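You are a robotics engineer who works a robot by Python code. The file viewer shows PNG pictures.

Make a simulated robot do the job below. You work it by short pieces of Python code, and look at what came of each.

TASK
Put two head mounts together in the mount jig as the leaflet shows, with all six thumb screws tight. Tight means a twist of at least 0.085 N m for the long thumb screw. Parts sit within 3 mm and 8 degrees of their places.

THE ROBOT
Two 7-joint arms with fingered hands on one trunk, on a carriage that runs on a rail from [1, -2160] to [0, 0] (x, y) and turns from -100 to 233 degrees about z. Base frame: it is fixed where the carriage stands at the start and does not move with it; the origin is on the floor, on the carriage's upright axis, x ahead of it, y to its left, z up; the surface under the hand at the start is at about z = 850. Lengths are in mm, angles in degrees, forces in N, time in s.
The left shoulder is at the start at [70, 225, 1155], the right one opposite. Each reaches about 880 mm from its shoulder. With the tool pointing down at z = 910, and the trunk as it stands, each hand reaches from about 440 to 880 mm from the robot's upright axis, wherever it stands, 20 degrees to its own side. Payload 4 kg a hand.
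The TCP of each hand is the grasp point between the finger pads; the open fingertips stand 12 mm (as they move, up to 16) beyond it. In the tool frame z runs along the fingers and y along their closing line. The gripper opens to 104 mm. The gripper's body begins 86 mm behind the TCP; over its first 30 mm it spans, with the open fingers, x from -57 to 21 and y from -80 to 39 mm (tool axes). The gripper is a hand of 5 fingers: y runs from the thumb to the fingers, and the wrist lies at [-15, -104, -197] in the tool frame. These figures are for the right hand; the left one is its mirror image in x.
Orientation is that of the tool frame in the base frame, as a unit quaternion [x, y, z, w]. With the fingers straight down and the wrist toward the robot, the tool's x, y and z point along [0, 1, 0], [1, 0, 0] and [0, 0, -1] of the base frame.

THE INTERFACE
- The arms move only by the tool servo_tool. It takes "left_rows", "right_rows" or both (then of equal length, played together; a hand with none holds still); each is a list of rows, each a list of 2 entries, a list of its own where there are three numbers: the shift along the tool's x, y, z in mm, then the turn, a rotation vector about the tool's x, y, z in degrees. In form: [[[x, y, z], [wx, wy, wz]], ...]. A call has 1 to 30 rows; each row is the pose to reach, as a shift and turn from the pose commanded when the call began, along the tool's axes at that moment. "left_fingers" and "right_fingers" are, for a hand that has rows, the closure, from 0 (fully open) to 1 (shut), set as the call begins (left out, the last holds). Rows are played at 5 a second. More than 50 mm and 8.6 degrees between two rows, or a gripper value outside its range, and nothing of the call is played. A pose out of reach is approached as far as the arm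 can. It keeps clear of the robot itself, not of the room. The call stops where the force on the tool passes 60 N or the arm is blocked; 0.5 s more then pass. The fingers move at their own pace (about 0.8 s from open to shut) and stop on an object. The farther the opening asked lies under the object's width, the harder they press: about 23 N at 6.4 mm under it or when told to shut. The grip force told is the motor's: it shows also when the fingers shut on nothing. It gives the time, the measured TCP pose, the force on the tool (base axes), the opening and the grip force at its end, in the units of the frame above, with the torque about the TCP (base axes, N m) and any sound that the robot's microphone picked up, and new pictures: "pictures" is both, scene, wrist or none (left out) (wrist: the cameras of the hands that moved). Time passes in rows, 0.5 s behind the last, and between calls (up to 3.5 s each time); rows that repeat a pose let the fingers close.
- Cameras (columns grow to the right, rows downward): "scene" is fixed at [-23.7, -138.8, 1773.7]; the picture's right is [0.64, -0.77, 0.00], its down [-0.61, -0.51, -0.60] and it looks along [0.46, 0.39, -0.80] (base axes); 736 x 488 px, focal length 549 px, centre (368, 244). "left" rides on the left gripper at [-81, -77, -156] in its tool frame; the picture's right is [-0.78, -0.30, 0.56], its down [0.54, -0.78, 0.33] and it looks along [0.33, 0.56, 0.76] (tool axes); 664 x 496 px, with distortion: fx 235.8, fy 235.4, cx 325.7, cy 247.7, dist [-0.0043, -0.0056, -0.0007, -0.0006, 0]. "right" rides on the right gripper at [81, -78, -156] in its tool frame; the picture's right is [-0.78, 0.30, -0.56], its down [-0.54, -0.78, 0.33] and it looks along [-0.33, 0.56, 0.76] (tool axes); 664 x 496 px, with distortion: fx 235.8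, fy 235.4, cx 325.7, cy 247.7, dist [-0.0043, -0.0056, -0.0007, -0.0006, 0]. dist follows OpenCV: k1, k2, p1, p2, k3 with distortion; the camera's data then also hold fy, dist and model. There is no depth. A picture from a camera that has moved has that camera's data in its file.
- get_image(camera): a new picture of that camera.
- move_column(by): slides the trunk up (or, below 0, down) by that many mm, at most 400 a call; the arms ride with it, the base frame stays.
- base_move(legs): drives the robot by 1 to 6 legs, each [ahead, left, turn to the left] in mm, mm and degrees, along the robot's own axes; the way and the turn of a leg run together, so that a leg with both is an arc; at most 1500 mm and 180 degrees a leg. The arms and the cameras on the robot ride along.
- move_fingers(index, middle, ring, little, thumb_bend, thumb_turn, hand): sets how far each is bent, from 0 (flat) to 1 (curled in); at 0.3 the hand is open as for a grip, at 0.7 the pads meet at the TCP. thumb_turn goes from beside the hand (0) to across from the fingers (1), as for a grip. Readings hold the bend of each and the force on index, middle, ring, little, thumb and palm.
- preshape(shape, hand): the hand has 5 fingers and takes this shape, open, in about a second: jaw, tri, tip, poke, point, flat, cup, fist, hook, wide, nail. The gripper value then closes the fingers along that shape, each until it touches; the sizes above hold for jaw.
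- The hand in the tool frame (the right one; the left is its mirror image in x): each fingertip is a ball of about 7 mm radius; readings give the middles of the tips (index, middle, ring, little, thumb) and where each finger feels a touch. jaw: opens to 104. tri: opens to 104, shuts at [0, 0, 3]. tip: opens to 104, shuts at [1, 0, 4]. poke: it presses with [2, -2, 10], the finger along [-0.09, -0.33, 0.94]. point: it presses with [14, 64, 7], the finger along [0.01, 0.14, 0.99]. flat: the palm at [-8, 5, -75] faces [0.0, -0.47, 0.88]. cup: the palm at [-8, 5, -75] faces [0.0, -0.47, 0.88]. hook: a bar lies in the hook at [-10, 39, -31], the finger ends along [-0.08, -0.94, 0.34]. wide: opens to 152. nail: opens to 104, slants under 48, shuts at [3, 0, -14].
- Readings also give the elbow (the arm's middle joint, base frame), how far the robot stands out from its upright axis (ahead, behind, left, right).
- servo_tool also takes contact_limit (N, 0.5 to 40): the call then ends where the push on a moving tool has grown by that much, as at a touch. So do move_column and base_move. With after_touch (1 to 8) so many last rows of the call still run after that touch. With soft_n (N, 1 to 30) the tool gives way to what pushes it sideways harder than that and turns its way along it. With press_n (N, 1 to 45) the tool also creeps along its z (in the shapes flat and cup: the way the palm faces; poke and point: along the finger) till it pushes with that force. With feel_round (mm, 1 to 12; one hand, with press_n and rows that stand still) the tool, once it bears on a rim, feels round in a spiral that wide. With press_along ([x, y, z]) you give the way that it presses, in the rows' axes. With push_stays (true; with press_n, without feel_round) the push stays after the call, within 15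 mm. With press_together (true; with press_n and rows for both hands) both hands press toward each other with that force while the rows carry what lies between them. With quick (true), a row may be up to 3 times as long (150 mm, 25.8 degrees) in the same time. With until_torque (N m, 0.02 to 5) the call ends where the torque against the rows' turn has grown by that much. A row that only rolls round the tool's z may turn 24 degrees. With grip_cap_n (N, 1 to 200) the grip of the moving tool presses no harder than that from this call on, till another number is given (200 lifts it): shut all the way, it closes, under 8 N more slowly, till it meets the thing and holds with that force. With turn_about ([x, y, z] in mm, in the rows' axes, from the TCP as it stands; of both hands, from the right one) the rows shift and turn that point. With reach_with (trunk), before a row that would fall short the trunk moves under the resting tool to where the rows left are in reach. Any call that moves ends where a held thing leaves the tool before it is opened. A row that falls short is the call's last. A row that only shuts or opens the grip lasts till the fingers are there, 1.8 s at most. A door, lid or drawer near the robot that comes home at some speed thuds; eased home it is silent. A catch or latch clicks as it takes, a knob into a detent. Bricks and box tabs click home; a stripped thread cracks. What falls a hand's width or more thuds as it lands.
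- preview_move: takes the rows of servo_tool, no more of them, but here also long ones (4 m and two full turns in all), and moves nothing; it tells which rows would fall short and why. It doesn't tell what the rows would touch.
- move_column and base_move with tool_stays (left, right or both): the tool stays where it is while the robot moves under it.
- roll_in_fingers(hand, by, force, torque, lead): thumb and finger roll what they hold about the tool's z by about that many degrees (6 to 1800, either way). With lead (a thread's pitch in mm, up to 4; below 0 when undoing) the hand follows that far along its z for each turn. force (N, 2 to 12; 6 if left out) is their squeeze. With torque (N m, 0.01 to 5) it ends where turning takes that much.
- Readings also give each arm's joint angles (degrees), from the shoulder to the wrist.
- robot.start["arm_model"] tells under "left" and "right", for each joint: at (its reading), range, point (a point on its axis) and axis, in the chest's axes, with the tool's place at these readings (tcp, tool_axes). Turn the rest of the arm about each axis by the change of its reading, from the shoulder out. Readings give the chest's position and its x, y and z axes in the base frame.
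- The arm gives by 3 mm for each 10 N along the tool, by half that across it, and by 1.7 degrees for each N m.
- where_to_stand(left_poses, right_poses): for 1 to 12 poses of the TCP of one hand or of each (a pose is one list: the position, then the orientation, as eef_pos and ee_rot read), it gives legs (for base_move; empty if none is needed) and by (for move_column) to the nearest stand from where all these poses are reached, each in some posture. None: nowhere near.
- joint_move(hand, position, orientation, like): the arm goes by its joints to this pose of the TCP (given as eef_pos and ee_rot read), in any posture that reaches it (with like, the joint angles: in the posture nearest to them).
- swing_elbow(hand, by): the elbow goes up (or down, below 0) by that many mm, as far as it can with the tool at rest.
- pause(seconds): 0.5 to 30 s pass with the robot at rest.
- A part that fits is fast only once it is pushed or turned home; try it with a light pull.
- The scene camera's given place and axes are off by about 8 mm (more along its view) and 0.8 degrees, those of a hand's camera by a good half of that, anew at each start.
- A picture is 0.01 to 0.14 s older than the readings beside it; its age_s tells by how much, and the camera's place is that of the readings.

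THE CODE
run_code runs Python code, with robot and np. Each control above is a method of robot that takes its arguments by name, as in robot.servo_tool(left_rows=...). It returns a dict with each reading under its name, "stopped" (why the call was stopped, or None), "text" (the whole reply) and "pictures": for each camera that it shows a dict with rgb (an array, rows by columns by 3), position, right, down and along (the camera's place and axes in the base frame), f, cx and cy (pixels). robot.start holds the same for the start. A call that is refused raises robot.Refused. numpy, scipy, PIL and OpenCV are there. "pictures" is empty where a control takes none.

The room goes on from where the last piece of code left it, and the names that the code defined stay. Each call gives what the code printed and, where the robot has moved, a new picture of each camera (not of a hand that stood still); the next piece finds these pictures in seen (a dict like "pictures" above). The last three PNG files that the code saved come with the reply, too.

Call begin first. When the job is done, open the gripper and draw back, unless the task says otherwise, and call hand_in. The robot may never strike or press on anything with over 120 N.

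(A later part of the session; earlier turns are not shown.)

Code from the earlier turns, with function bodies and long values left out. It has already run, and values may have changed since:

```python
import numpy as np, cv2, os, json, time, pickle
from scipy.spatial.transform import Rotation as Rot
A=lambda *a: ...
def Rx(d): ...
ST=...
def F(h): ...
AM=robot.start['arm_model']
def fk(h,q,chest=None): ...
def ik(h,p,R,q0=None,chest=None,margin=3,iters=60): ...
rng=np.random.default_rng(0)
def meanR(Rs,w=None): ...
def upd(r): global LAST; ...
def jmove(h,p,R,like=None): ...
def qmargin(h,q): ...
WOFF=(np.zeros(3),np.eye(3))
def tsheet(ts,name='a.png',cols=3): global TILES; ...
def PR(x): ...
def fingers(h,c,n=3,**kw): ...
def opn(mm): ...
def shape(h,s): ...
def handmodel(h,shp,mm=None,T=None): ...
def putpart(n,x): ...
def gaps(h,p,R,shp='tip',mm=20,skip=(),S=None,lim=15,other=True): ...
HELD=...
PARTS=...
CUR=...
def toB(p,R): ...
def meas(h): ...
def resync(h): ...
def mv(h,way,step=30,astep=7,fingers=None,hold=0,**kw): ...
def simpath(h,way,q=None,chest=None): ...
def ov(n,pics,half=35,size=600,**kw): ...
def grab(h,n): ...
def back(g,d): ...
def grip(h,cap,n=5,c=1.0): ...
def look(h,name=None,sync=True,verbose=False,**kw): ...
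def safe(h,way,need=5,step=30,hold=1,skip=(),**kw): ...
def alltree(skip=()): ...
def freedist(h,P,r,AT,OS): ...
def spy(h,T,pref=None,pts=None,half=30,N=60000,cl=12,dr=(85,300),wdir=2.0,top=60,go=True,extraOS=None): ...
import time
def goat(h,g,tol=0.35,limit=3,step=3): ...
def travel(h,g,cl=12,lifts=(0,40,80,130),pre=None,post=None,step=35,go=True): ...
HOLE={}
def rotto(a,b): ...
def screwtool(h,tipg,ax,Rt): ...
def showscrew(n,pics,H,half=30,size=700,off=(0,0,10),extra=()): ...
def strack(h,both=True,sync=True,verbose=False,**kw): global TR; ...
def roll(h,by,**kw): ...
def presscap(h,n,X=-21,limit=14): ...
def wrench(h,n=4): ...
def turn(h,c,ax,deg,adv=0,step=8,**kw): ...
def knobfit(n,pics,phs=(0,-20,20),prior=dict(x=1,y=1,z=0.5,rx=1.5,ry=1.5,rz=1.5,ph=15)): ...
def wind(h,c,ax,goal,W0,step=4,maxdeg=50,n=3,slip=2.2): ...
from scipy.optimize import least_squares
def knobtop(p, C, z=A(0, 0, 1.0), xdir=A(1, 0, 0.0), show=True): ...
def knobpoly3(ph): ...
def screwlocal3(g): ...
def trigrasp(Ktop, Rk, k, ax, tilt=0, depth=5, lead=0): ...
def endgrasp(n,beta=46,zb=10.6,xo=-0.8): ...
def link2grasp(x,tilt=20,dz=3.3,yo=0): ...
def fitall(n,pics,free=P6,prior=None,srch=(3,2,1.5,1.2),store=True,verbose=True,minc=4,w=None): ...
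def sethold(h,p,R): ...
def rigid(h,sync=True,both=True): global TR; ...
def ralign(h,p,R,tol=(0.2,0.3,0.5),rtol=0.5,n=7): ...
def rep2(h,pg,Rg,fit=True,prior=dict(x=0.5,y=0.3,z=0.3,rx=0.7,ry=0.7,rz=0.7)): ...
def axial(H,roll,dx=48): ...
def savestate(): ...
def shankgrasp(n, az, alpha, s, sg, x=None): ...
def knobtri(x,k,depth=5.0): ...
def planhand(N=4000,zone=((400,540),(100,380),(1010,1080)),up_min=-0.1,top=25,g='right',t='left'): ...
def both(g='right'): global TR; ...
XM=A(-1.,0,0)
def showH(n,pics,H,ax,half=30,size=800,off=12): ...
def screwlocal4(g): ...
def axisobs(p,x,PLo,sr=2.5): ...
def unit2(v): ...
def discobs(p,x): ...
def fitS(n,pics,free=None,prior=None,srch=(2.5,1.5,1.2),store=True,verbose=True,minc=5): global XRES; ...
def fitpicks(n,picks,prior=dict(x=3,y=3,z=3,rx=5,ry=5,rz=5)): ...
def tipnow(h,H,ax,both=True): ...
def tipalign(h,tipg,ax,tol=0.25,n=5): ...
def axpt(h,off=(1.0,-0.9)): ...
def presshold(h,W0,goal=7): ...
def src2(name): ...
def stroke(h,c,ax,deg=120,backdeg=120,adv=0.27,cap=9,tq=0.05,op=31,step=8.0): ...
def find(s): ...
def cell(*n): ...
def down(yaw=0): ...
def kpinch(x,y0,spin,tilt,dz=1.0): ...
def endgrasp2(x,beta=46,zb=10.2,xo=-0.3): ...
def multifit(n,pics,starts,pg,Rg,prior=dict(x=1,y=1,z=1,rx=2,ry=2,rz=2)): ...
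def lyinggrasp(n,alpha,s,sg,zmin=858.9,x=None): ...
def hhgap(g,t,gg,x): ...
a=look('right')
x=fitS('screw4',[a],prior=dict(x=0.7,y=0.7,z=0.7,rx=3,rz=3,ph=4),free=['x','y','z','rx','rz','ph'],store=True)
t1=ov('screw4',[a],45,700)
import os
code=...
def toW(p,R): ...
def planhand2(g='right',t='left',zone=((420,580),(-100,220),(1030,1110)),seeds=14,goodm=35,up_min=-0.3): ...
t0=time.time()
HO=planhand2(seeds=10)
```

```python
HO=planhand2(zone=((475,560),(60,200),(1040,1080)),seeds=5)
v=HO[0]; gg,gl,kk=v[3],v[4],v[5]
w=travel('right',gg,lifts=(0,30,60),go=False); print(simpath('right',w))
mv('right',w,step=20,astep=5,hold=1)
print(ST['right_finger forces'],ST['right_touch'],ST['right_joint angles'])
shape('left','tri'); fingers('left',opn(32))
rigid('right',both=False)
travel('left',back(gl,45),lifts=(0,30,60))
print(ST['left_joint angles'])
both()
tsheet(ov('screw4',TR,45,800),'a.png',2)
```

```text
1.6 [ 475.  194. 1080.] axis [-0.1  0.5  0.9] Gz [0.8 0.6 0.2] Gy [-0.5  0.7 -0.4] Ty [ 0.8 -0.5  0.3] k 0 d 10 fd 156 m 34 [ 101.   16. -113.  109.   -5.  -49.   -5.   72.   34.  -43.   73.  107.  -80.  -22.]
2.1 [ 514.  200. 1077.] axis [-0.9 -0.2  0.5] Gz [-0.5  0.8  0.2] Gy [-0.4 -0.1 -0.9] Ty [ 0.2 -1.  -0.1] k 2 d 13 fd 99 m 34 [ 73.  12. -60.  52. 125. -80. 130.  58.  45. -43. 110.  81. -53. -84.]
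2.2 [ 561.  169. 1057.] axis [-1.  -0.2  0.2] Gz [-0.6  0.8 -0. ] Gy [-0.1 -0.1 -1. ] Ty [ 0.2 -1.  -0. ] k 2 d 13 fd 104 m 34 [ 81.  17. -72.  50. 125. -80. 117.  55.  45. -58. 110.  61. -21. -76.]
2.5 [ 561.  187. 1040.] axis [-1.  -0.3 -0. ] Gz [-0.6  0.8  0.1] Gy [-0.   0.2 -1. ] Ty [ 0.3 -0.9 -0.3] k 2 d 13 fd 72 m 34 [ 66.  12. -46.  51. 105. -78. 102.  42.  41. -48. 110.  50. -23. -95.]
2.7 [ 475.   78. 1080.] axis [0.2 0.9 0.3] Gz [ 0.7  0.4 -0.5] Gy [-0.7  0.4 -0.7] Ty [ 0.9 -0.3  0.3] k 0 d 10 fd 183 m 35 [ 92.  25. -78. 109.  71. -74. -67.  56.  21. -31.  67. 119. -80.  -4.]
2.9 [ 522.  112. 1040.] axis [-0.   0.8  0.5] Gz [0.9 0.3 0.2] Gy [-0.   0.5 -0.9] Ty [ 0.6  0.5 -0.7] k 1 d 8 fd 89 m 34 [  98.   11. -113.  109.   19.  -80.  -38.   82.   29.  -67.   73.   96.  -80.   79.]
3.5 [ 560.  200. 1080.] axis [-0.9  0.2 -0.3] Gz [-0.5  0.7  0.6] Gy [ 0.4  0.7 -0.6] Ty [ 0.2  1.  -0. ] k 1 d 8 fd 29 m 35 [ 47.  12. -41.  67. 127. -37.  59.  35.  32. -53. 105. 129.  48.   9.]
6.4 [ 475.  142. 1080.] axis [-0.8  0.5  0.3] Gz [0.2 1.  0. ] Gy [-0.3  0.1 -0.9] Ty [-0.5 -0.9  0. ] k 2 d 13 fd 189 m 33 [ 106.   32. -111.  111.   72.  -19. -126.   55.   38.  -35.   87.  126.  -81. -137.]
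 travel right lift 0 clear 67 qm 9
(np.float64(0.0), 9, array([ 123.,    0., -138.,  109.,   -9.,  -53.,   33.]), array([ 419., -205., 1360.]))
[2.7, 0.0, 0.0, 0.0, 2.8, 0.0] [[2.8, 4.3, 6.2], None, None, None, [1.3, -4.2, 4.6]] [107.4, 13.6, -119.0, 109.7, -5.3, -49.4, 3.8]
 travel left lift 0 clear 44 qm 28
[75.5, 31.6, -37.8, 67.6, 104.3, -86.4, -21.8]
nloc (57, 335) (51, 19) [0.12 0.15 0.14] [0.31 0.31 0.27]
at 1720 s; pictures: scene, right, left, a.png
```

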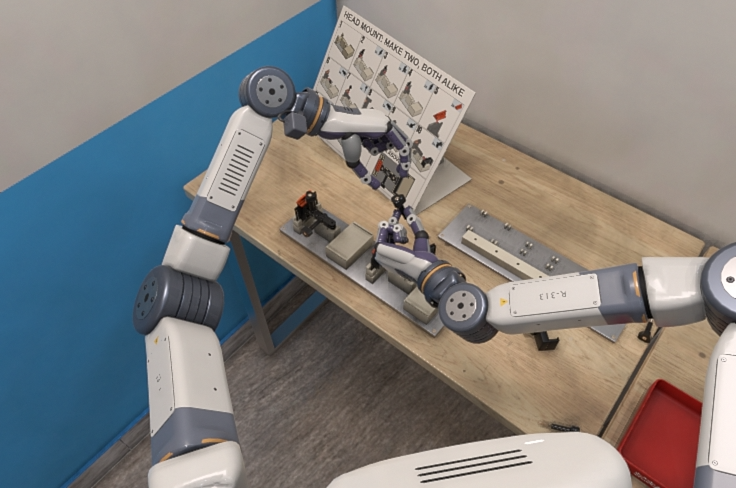

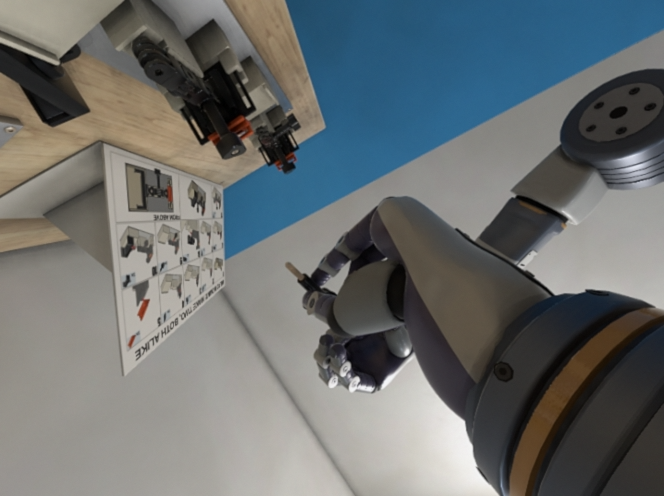

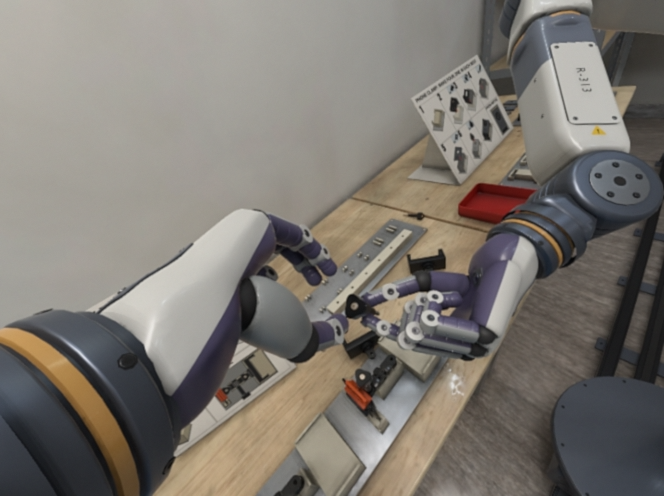

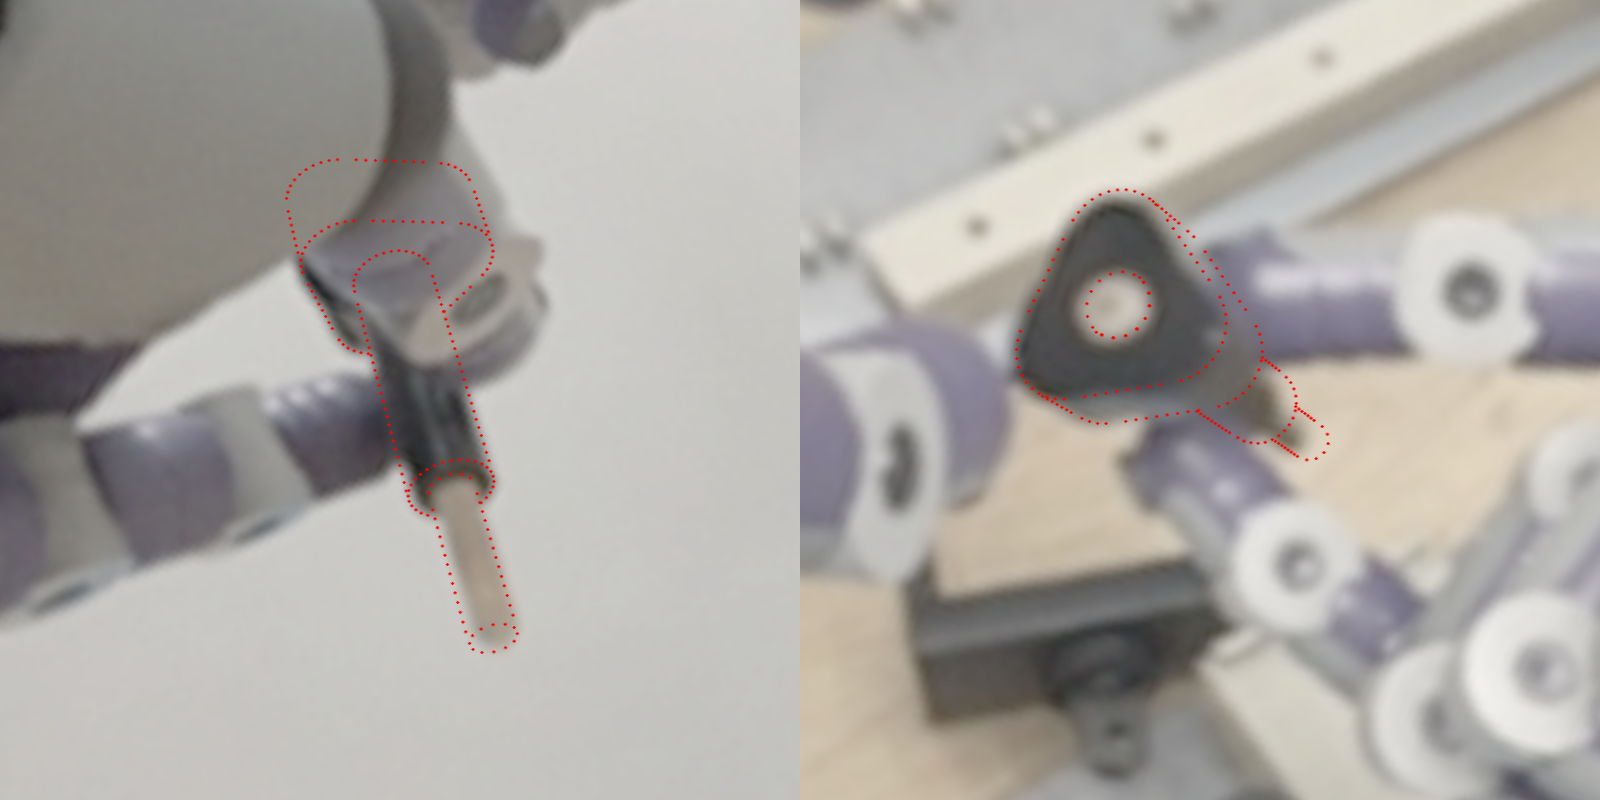

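```python
fitS('screw4',TR,prior=dict(x=1.5,y=1.5,z=1.5,rx=4,ry=4,rz=4,ph=5),srch=(4,3,2,1.5)); sethold('right',*PR(PARTS['screw4']))
gl=knobtri(PR(PARTS['screw4']),kk); print(gaps('left',*gl,shp='tri',mm=30))
mv('left',back(gl,15),step=15,hold=1); both(); fitS('screw4',TR,prior=dict(x=0.7,y=0.7,z=0.7,rx=2,ry=2,rz=2,ph=3)); sethold('right',*PR(PARTS['screw4']))
print(ST['right_finger forces'])
tsheet(ov('screw4',TR,45,800),'a.png',2)
```

```text
screw4 p [ 474.26  194.59 1080.92] d [0.69 1.11 0.24] rot [ 0.71 -1.5   0.  ] ph -1.0 sd [0.1  0.17 0.24 1.63 0.22 0.27] n 98 med 0.03 axis obs [10, 5] disc 1 xres 0.03
{'other': (10.1, [-8, 22, 4])}
nloc (55, 337) (40, 166) [0.12 0.15 0.14] [0.29 0.28 0.29]
screw4 p [ 475.08  194.23 1080.47] d [ 0.04  0.1  -0.15] rot [ 0.35 -0.55  0.  ] ph 1.1 sd [0.09 0.15 0.22 1.61 0.19 0.28] n 97 med 0.05 axis obs [10, 6] disc 1 xres 0.07
[2.6, 0.1, 0.0, 0.0, 3.0, 0.1]
at 1721 s; pictures: scene, left, a.png
```

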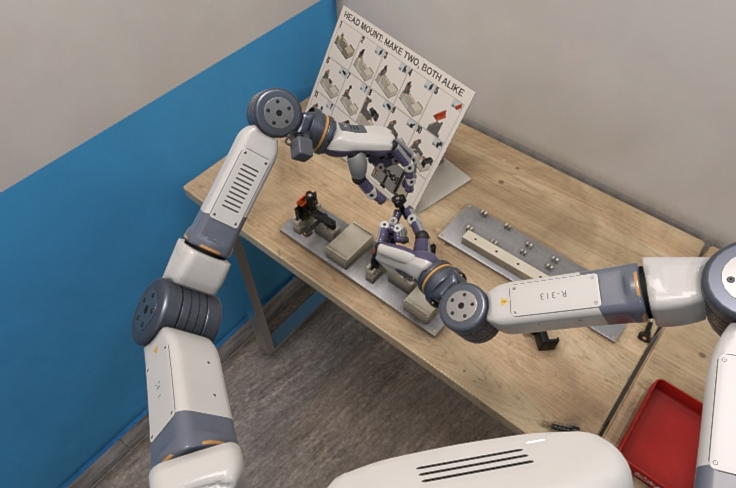

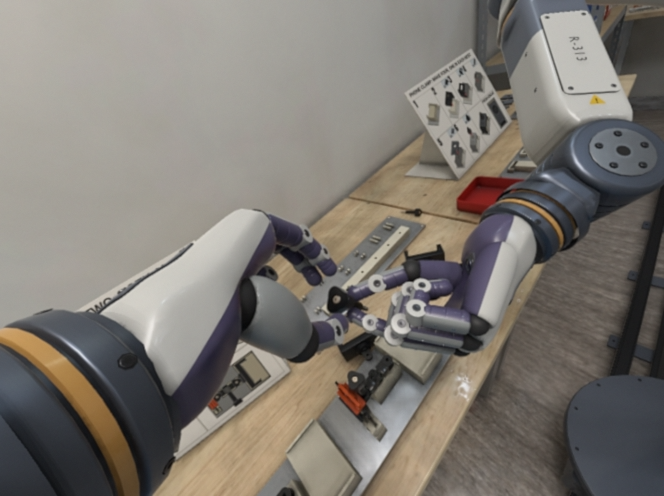

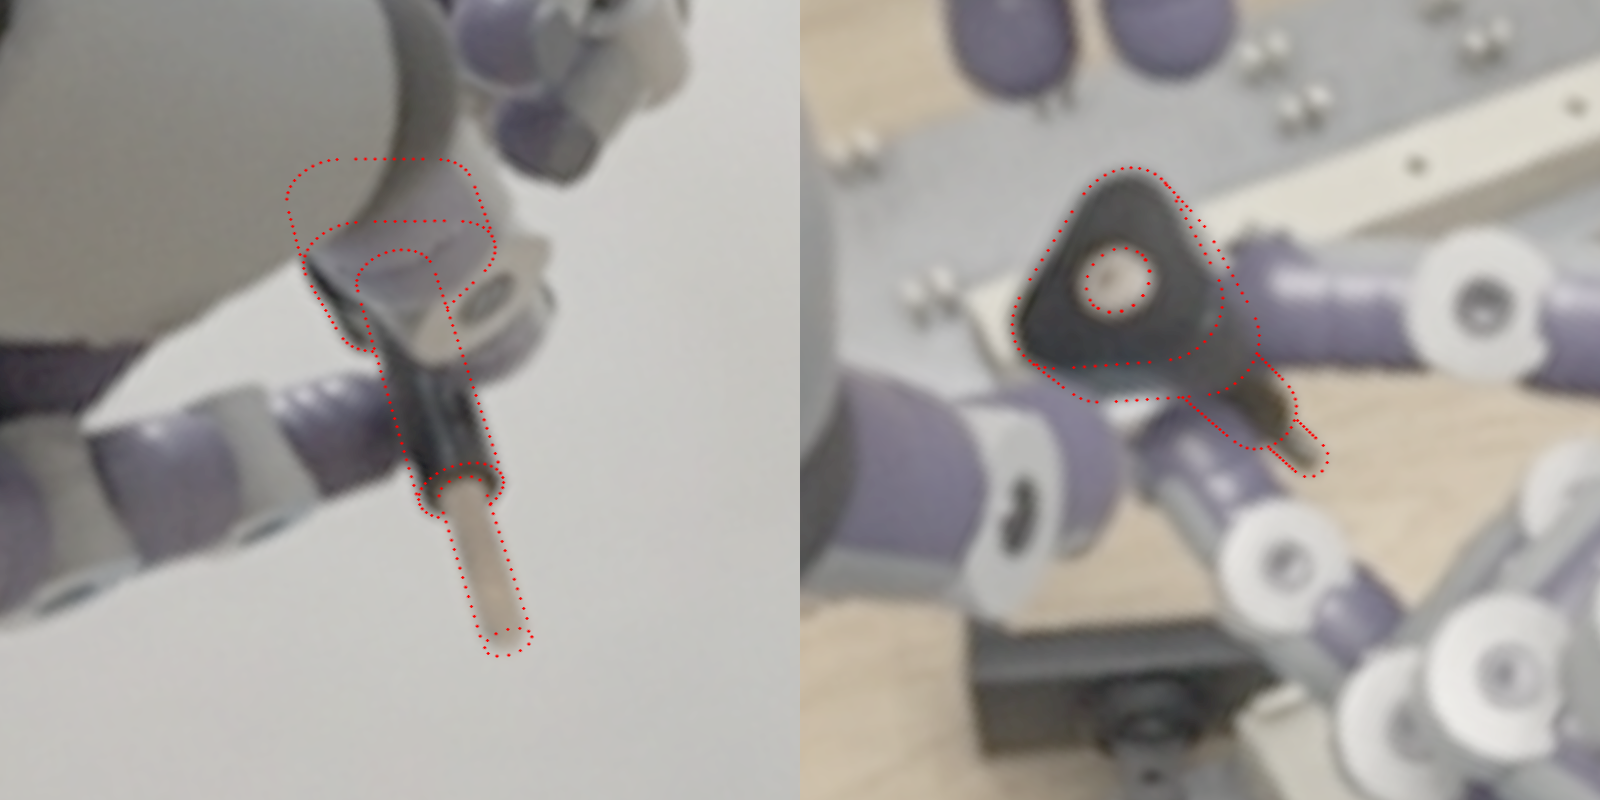

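```python
gl=knobtri(PR(PARTS['screw4']),kk); goat('left',gl,tol=0.5)
fingers('left',opn(22),3); print(ST['left_finger forces'],ST['right_finger forces'])
grip('left',5,n=10); print(ST['left_fingertips'],ST['left_touch'],ST['right_finger forces'],F('right'))
grip('left',9,n=6); print(ST['left_fingertips'],ST['left_touch'],ST['right_finger forces'],F('right'))
both()
tsheet(ov('screw4',TR,45,800),'a.png',2)
```

```text
at goal err (tool axes) [0.66 0.15 0.06] rot [ 0.13 -0.19 -0.01] F [-0.3 -0.3 -0.2]
[0.7, 1.0, 0.0, 0.1, 1.7, 0.1] [2.6, 0.0, 0.1, 0.0, 3.0, 0.0]
grip left open 17.4 force 4.9 [1.9, 2.2, 0.1, 0.0, 4.0, 0.1] tips [-9.4, 14.7, 4.2] [-0.3, -13.8, 2.1] F [-0.5  0.   0.5]
[[-9.4, 14.7, 4.2], [8.6, 15.1, 4.2], [24.8, -5.1, -63.9], [36.9, -6.2, -69.3], [-0.3, -13.8, 2.1]] [[-5.2, 11.6, 3.8], [5.0, 11.8, 2.7], None, None, [0.5, -8.6, 2.9]] [2.9, 0.0, 0.0, 0.0, 3.0, 0.0] [ 0.3 -0.4 -1.7]
grip left open 16.4 force 8.9 [3.9, 3.5, 0.0, 0.0, 8.1, 0.0] tips [-8.2, 15.0, 3.9] [-0.3, -13.8, 2.1] F [-0.2  0.3  0.1]
[[-8.2, 15.0, 3.9], [9.9, 14.0, 2.7], [24.8, -5.2, -65.1], [37.0, -6.0, -70.9], [-0.3, -13.8, 2.1]] [[-4.1, 12.6, 4.0], [5.6, 12.5, 3.7], None, None, [0.1, -8.0, 2.8]] [2.5, 0.0, 0.0, 0.1, 2.9, 0.0] [ 0.9  0.3 -0.4]
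nloc (56, 323) (37, 280) [0.12 0.15 0.14] [0.27 0.27 0.28]
at 1729 s; pictures: scene, left, a.png
```

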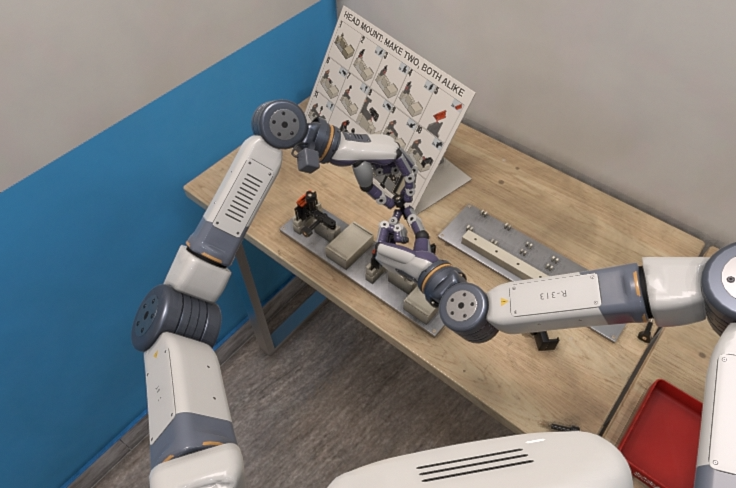

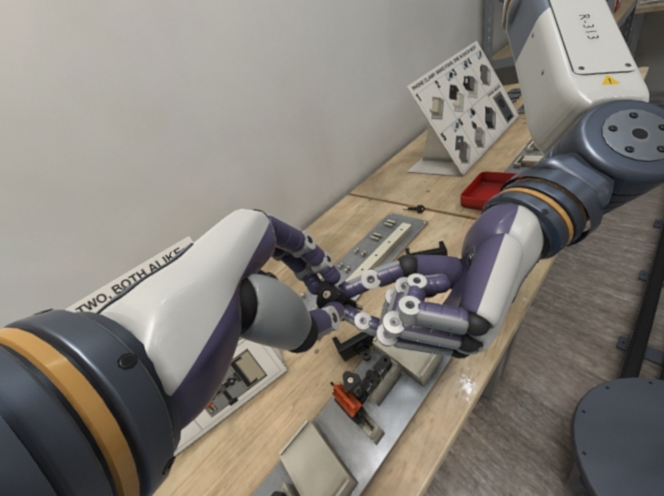

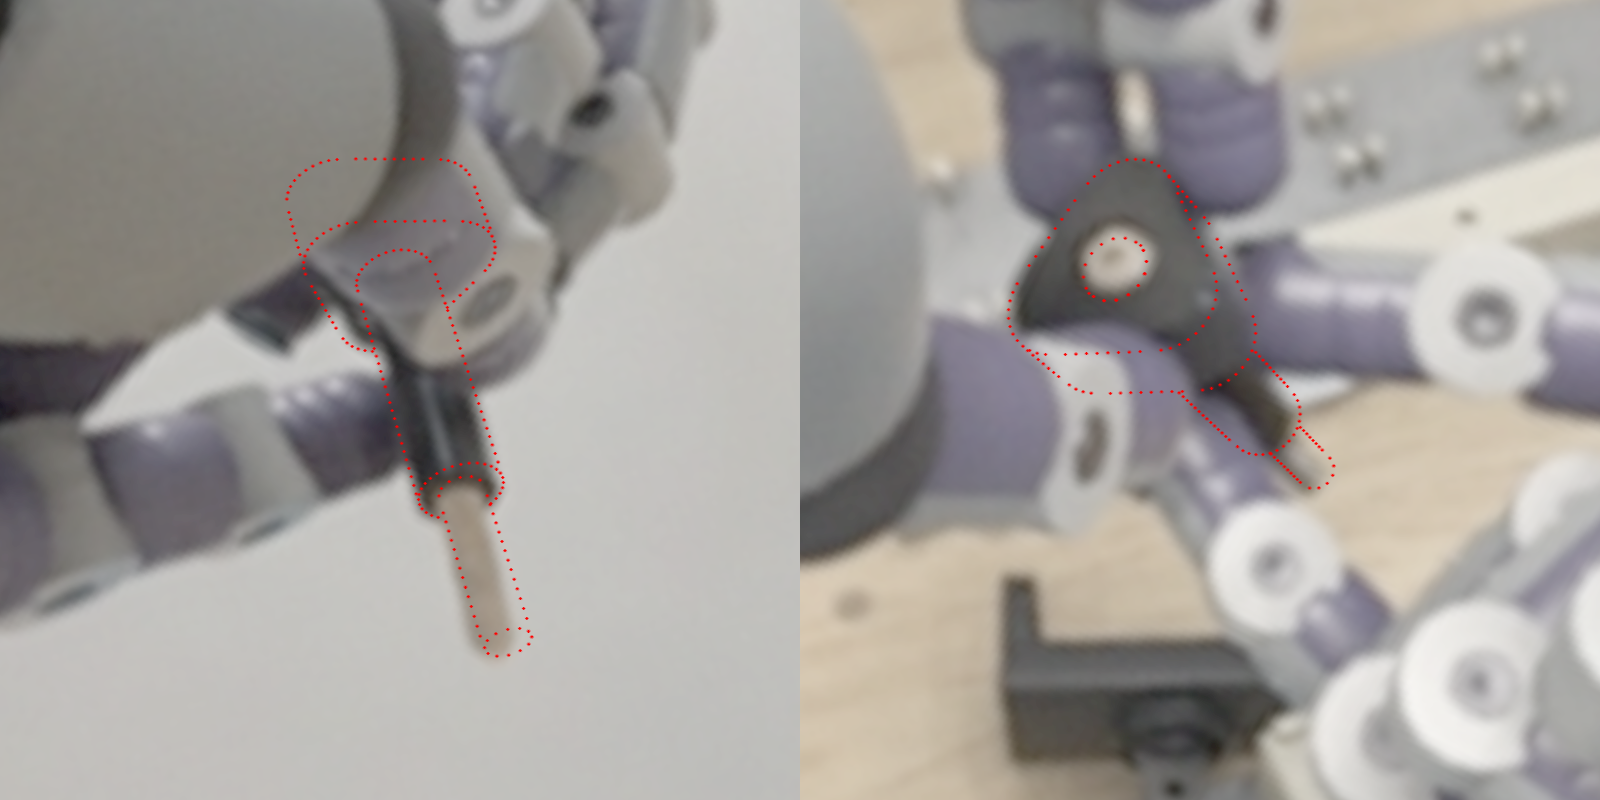

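```python
fitS('screw4',TR,prior=dict(x=1,y=1,z=1,rx=3,ry=3,rz=3,ph=3))
grab('left','screw4'); HELD.pop('right'); fingers('right',opn(16),3); fingers('right',opn(26),2)
mv('right',back(CUR['right'],20),step=6); mv('right',back(CUR['right'],15),step=15,hold=1)
look('right')
SPH_=dict(x=0.7,y=0.7,z=0.7,rx=3,ry=3,rz=3,ph=3)
p,R=strack('left',verbose=True,prior=SPH_); print(HELD['left'],ST['left_finger forces'])
Hh=HOLE['R2']
for ro in (100,120,140,200,260,290):
    gt=screwtool('left',Hh+XM*8,XM,axial(Hh,ro)[1]); g2=(gt[0]+A(26,0,0),gt[1]); q,e,_=ik('left',*toB(*g2),q0=[6,27,-36,98,67,43,-2],margin=5)
    print(ro,'%.3f'%e,qmargin('left',q).min().round(),q.round(),gaps('left',*g2,shp='tri',mm=30,lim=25,other=False))
tsheet(ov('screw4',TR,45,800),'a.png',2)
```

```text
screw4 p [ 475.02  194.87 1080.13] d [-0.29  0.47 -0.33] rot [1.87 2.06 0.  ] ph 0.5 sd [0.09 0.15 0.23 2.34 0.18 0.33] n 71 med 0.05 axis obs [10, 6] disc 1 xres 0.08
screw4 p [ 476.11  195.99 1079.64] d [ 1.1   1.25 -0.74] rot [ 2.13 -1.69  0.  ] ph -0.8 sd [0.09 0.13 0.22 2.25 0.19 0.28] n 104 med 0.07 axis obs [8, 20] disc 1 xres 0.21
('screw4', array([ 1.51, -0.8 , 41.78]), array([[-0.01,  1.  , -0.05],
       [ 1.  ,  0.01,  0.05],
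       [ 0.05, -0.05, -1.  ]])) [4.9, 4.9, 0.1, 0.1, 7.9, 0.0]
100 0.000 36.0 [ -1.  13. -27. 104.  95.  38.  -5.] {'room': (12.5, [38, -6, -45]), 'static': (13.9, [8, 22, 4]), 'baseB': (20.2, [8, 24, 1])}
120 0.000 44.0 [  3.  21. -34.  97.  76.  45.   4.] {'room': (14.2, [37, -7, -55]), 'static': (14.9, [0, -26, -3]), 'baseB': (19.9, [8, 22, 4])}
140 0.000 49.0 [  8.  26. -40.  90.  61.  51.   6.] {'room': (17.6, [0, -35, -53]), 'static': (18.0, [0, -30, -13]), 'baseB': (21.8, [8, 22, 4])}
200 0.000 57.0 [ 22.  39. -50.  79.  27.  58.  -5.] {'room': (14.2, [0, -35, -53]), 'static': (14.2, [0, -30, -13])}
260 0.001 54.0 [ 36.  53. -60.  90.  -5.  42. -20.] {'static': (11.7, [0, -23, 3]), 'baseB': (17.3, [0, -23, 3])}
290 0.000 44.0 [ 49.  59. -73. 100. -27.  26. -17.] {'static': (17.0, [-8, 30, -6]), 'baseB': (18.5, [0, -23, 3])}
at 1733 s; pictures: scene, right, a.png
```

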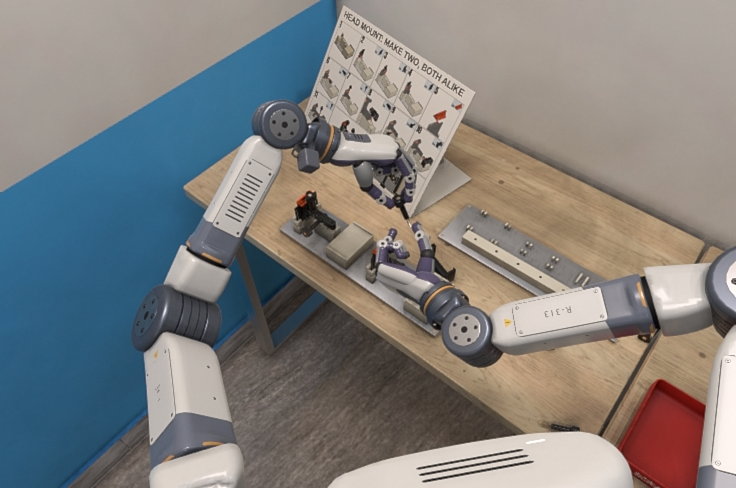

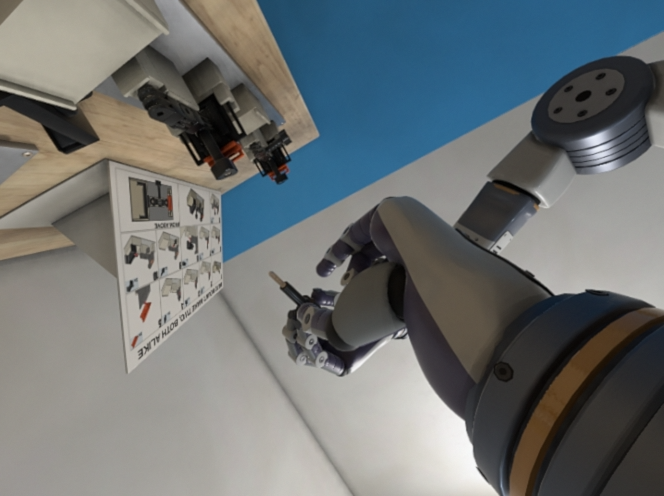

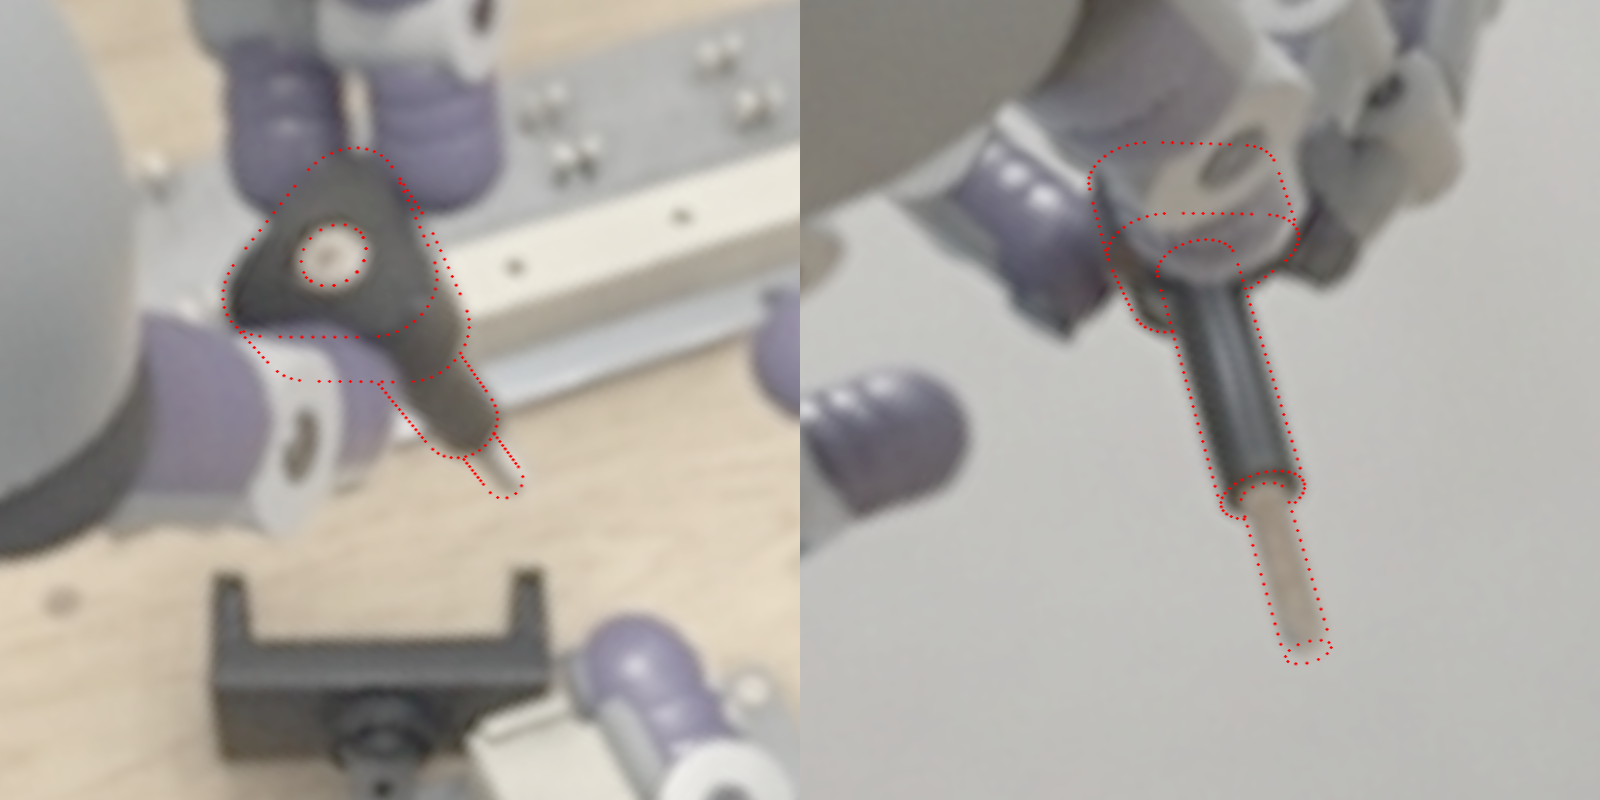

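```python
gt=screwtool('left',Hh+XM*8,XM,axial(Hh,140)[1])
safe('right',[back(CUR['right'],30),(A(520,40,1100),meanR([CUR['right'][1],down(90)]))],need=8)
shape('right','fist')
way=[CUR['left'][0]+A(-90,0,0),(A(350,215,1030),meanR([CUR['left'][1],gt[1]])),(gt[0]+A(-40,0,50),gt[1]),back(gt,15),gt]
safe('left',way,need=4,step=25)
print(ST['left_joint angles'],ST['left_finger forces'])
b=spy('right',Hh+XM*12,[(0,-0.3,1)],pts=[Hh+XM*2,Hh+XM*25],N=30000,half=35,dr=(100,260))
rigid('left'); tipnow('left',Hh,XM)
tsheet(showH('screw4',TR,Hh,XM,38,800,20),'a.png',2)
```

```text
path {} ik 0.001 qmargin 19 forearm 167 [ 122.   37. -115.  120.   54.  -40.    4.]
 path {'static': (5.8, [3, -3, 60], [408, 209, 910]), 'link2': (7.9, [1, -3, 60], [408, 209, 910]), 'link3': (10.0, [0, -2, 61], [408, 209, 910])} ik 0.001 qmargin 3 forearm 169 [  -5.  -20.   17.   94.  136.  -42. -100.]
[-7.0, -7.0, 2.8, 93.7, 162.9, -35.4, -119.4] [3.6, 3.8, 0.0, 0.1, 7.6, 0.1]
 spy right dir [-0.06 -0.37  0.93] dist 123 res 2.99 clear 19 q [ 81.   7. -99.  59.  53. -18.  39.]
  err 0.9 nloc (55, 543) [0.03 0.04 0.06]
 tip-H [-7.07 -0.52  0.37] tilt [ 0.   -0.04 -0.19] F [ 0.1  0.  -0.2] cmd-act [-0.01  0.01 -0.01]
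at 1745 s; pictures: scene, right, left, a.png
```

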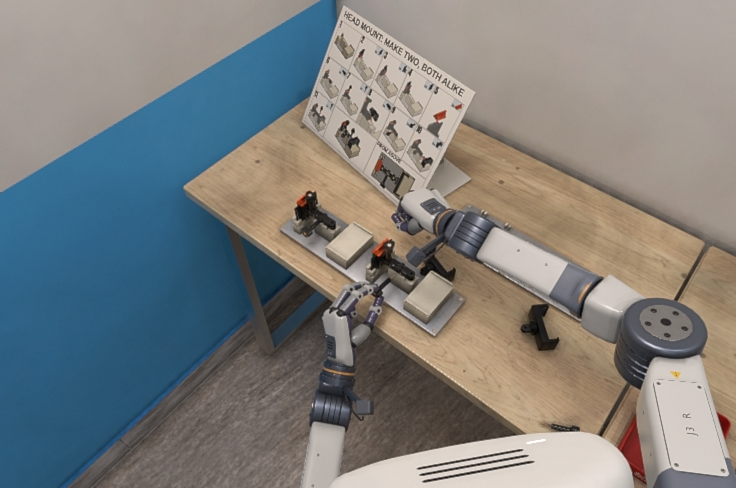

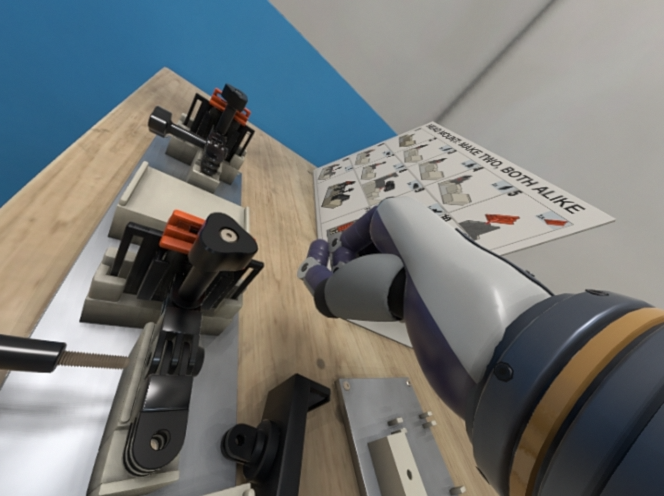

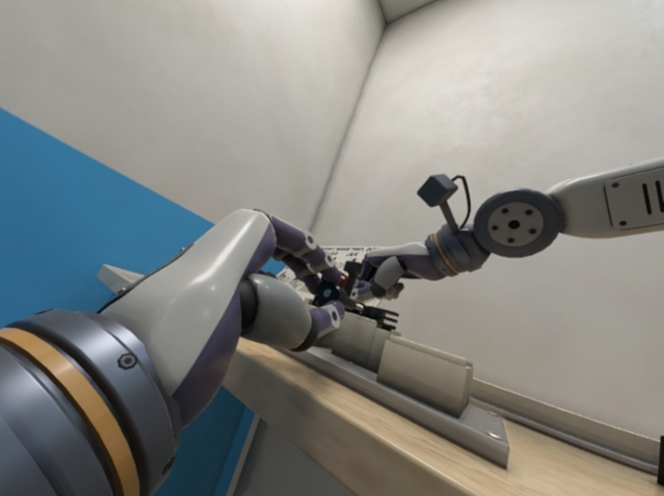

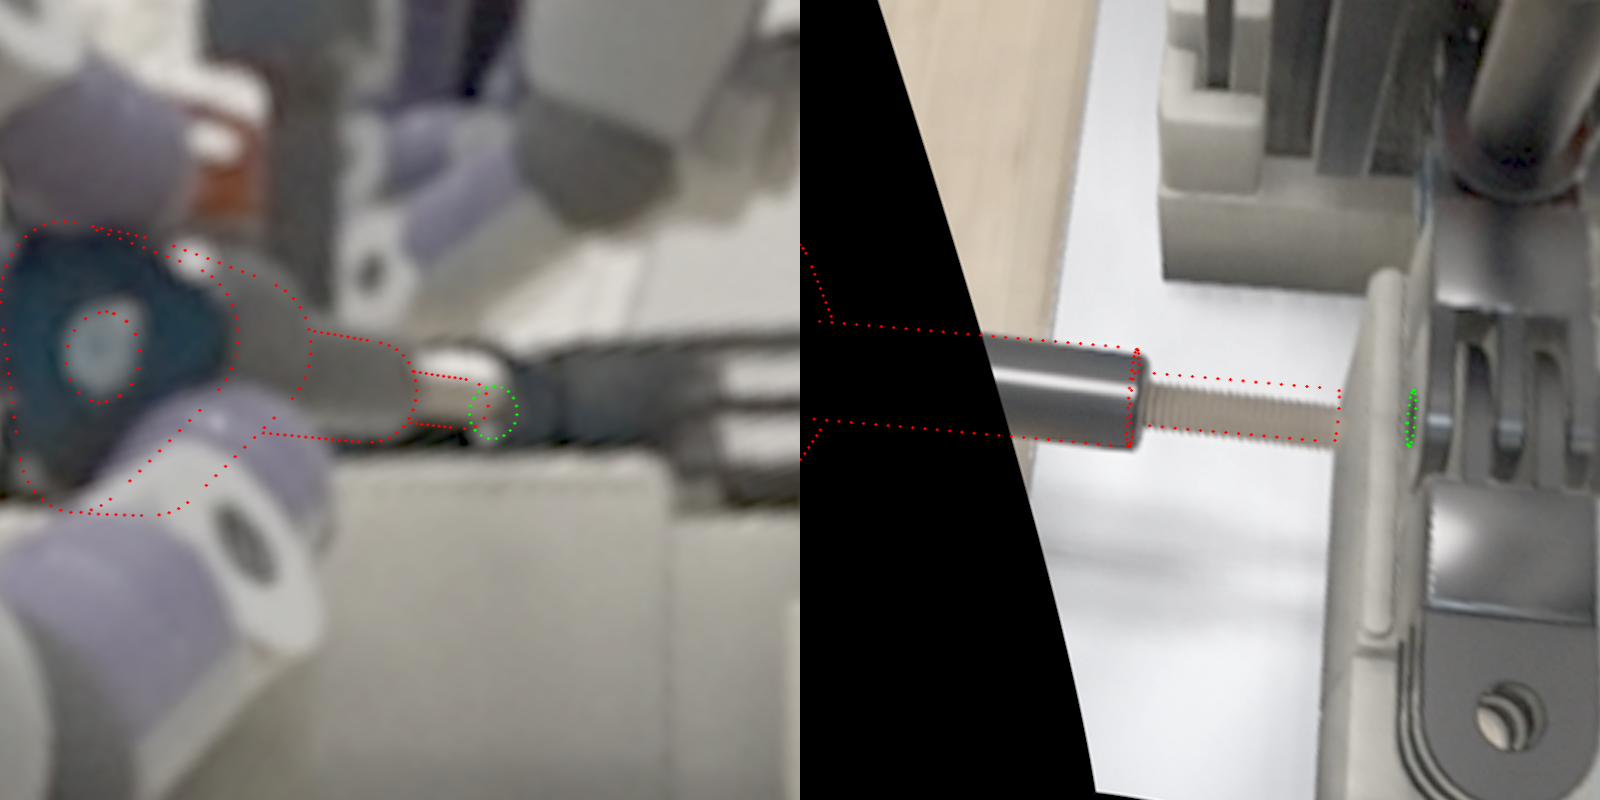

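```python
qgood=[8,26,-40,90,61,51,6]
Rt_=CUR['left'][1]; pf_=A(320,250,1090)
safe('left',[back(CUR['left'],20),CUR['left'][0]+A(-70,0,40),pf_],need=4,step=25)
print(ST['left_joint angles'])
qt,e,_=ik('left',*toB(pf_,Rt_),q0=qgood,margin=15); print(qt.round(),e)
q0_=A(ST['left_joint angles'])
for s in np.linspace(0,1,7):
    pp,RR,pts,_=fk('left',q0_+(qt-q0_)*s); print((pp+RR[:,2]*60).round(),pp.round(),pts[5].round())
```

```text
path {} ik 0.000 qmargin 3 forearm 188 [ -13.   10.    6.  130.  161.   -4. -100.]
[-12.5, 9.2, 6.7, 130.4, 148.1, -3.7, -86.6]
[-10.  43. -14. 129.  89.  35. -14.] 0.016587764953141942
[ 378.  249. 1094.] [ 318.  250. 1090.] [127. 197. 987.]
[ 391.  247. 1075.] [ 331.  249. 1075.] [131. 198. 990.]
[ 398.  251. 1061.] [ 338.  252. 1065.] [134. 198. 991.]
[ 399.  257. 1057.] [ 340.  257. 1061.] [136. 198. 990.]
[ 397.  261. 1061.] [ 337.  260. 1064.] [136. 198. 989.]
[ 391.  261. 1074.] [ 331.  260. 1074.] [135. 199. 986.]
[ 382.  252. 1092.] [ 322.  253. 1087.] [131. 201. 983.]
at 1748 s; pictures: scene, left
```

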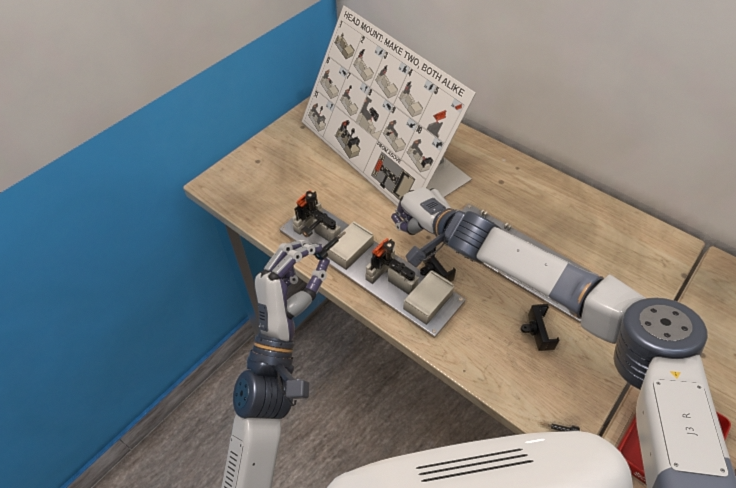

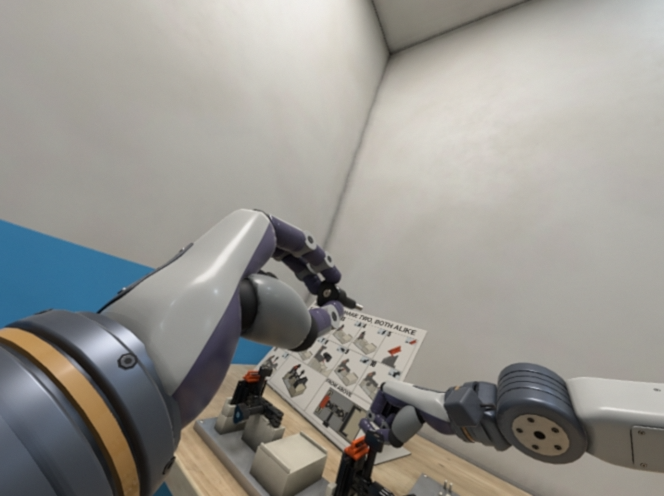

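```python
jmove('left',*toB(A(325,250,1085),Rt_),like=qt); resync('left'); print(ST['left_joint angles'],ST['stopped'],ST['left_finger forces'])
way=[(gt[0]+A(-45,0,50),gt[1]),back(gt,15),gt]
safe('left',way,need=4,step=25)
print(ST['left_joint angles'],ST['left_finger forces'])
safe('right',[CUR['right'][0]+A(-12,0,12)],need=8,step=10); look('right')
rigid('left'); tipnow('left',Hh,XM)
tsheet(showH('screw4',TR,Hh,XM,38,800,20),'a.png',2)
```

```text
Traceback (most recent call last):
  File "code263", line 1, in <module>
    jmove('left',*toB(A(325,250,1085),Rt_),like=qt); resync('left'); print(ST['left_joint angles'],ST['stopped'],ST['left_finger forces'])
    ~~~~~^^^^^^^^^^^^^^^^^^^^^^^^^^^^^^^^^^^^^^^^^^
Refused: it found no way there; nothing moved
at 1748 s; pictures: scene
```

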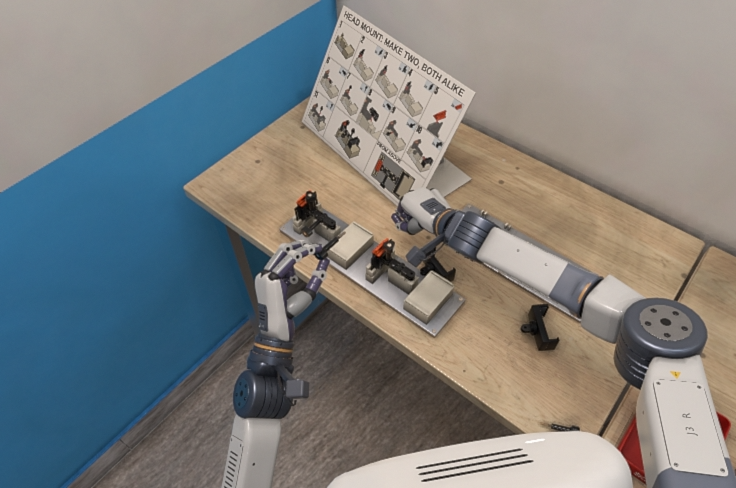

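```python
print(ST['left_elbow'],fk('left',qt)[2][3])
for i in range(3):
    r=upd(robot.swing_elbow(hand='left',by=25.)); print(ST['left_joint angles'],ST['left_elbow'],ST['stopped'],meas('left')[0],ST['left_finger forces'])
    if ST['left_joint angles'][1]>38: break
resync('left')
```

```text
[-125.9, 55.1, 853.6] [-185.    216.78  931.68]
  >> left hand out of reach, approached as far as the arm can: row 1
[-12.5, 8.9, 6.7, 130.3, 148.1, -3.9, -86.8] [-123.4, 51.8, 854.8] None [ 318.57  249.14 1090.09] [3.6, 4.3, 0.1, 0.0, 6.9, 0.1]
  >> left hand out of reach, approached as far as the arm can: row 1
[-12.5, 8.9, 6.7, 130.3, 148.1, -3.9, -86.8] [-124.4, 51.3, 853.4] None [ 318.57  249.04 1090.07] [3.6, 4.3, 0.0, 0.0, 7.0, 0.1]
  >> left hand out of reach, approached as far as the arm can: row 1
[-12.5, 8.9, 6.7, 130.3, 148.1, -3.9, -86.8] [-124.4, 51.3, 853.4] None [ 318.57  249.04 1090.07] [3.7, 4.2, 0.1, 0.1, 6.9, 0.1]
at 1749 s; pictures: scene
```

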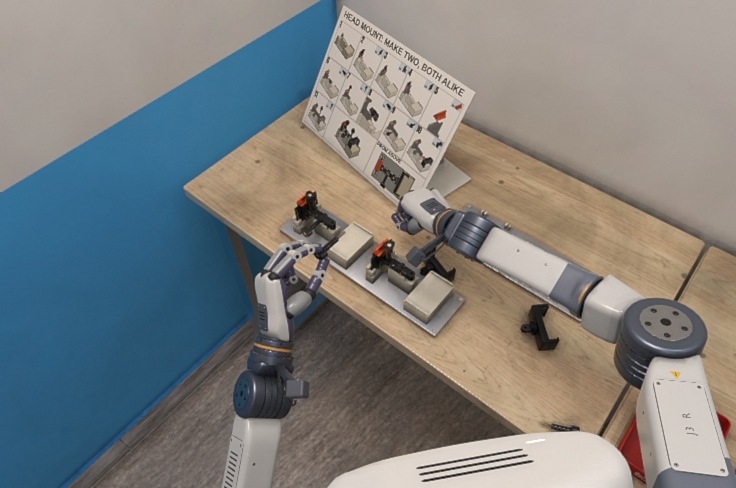

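```python
done=False
for P_,ro in ((A(380,290,1070),170),(A(370,330,1080),200),(A(380,260,1060),150)):
    Rg_=Rx(ro-140)@Rt_; qt,e,_=ik('left',*toB(P_,Rg_),q0=[15,50,-40,100,45,50,0],margin=20); print(qt.round(),e)
    q0_=A(ST['left_joint angles']); print([ (lambda z:(z[0]+z[1][:,2]*60).round())(fk('left',q0_+(qt-q0_)*s)) for s in np.linspace(0,1,5)])
    try:
        jmove('left',*toB(P_,Rg_),like=qt); done=True; break
    except robot.Refused as ex: print(ex)
resync('left'); print(ST['left_joint angles'],ST['stopped'],ST['left_finger forces'],CUR['left'][0])
```

```text
[ 12.  54. -32. 107.  60.  43.   2.] 0.0007711609786209805
[array([ 378.,  249., 1094.]), array([ 429.,  256., 1049.]), array([ 451.,  284., 1035.]), array([ 454.,  302., 1053.]), array([ 439.,  288., 1073.])]
it found no way there; nothing moved
[ 24.  64. -39.  95.  37.  52.  10.] 1.3425401346006697e-05
[array([ 378.,  249., 1094.]), array([ 442.,  274., 1041.]), array([ 464.,  326., 1044.]), array([ 459.,  346., 1084.]), array([ 429.,  326., 1081.])]
it found no way there; nothing moved
[  5.  43. -26. 115.  76.  38.  -8.] 1.6506063464159378e-05
[array([ 378.,  249., 1094.]), array([ 419.,  247., 1057.]), array([ 440.,  258., 1039.]), array([ 447.,  268., 1044.]), array([ 439.,  259., 1064.])]
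it found no way there; nothing moved
[-12.5, 8.9, 6.7, 130.3, 148.1, -3.9, -86.8] None [3.7, 4.2, 0.1, 0.1, 6.9, 0.1] [ 318.57  249.04 1090.07]
at 1749 s; pictures: scene
```

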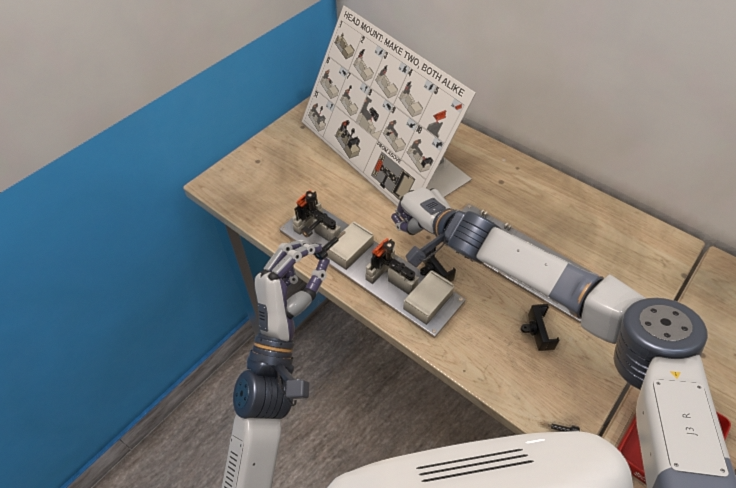

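```python
def jpath(h,qt,n=10):
    q0_=A(ST[h+'_joint angles']); p0_,Ra_=fk(h,q0_)[:2]; pc_,Rc2=toB(*CUR[h]); way=[]
    for s in np.linspace(0,1,n+1)[1:]:
        pp,RR=fk(h,q0_+(A(qt)-q0_)*s)[:2]; way.append(toW(pp+(pc_-p0_),RR@Ra_.T@Rc2))
    return way
q0_=A(ST['left_joint angles']); q1_=q0_+A(5,10,-5,-12,0,35,0)
way=jpath('left',q1_,6); print([w[0].round() for w in way])
safe('left',way,need=10,step=20,astep=5); print(ST['left_joint angles'],ST['left_elbow'],ST['left_finger forces'])
for i in range(3):
    if ST['left_joint angles'][1]>40: break
    r=upd(robot.swing_elbow(hand='left',by=35.)); print(ST['left_joint angles'],ST['left_elbow'],ST['stopped'],meas('left')[0],ST['left_finger forces'])
resync('left')
```

```text
[array([ 329.,  270., 1066.]), array([ 336.,  291., 1041.]), array([ 341.,  311., 1015.]), array([342., 331., 989.]), array([340., 351., 963.]), array([335., 371., 938.])]
 path {} ik 0.000 qmargin 14 forearm 240 [ -7.  17.   3. 118. 150.  30. -91.]
[-7.4, 22.3, -0.6, 118.0, 145.0, 33.1, -80.8] [-136.5, 130.7, 869.8] [3.9, 4.3, 0.0, 0.0, 6.6, 0.1]
[-6.3, 34.2, -9.3, 118.0, 138.2, 41.1, -64.0] [-158.0, 190.0, 901.8] None [335.12 371.15 936.64] [3.9, 4.3, 0.0, 0.1, 6.6, 0.0]
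[-3.0, 44.4, -18.4, 117.9, 135.9, 48.6, -52.3] [-161.3, 235.3, 939.2] None [335.78 371.44 937.48] [3.9, 4.4, 0.1, 0.0, 6.6, 0.1]
at 1754 s; pictures: scene, left
```

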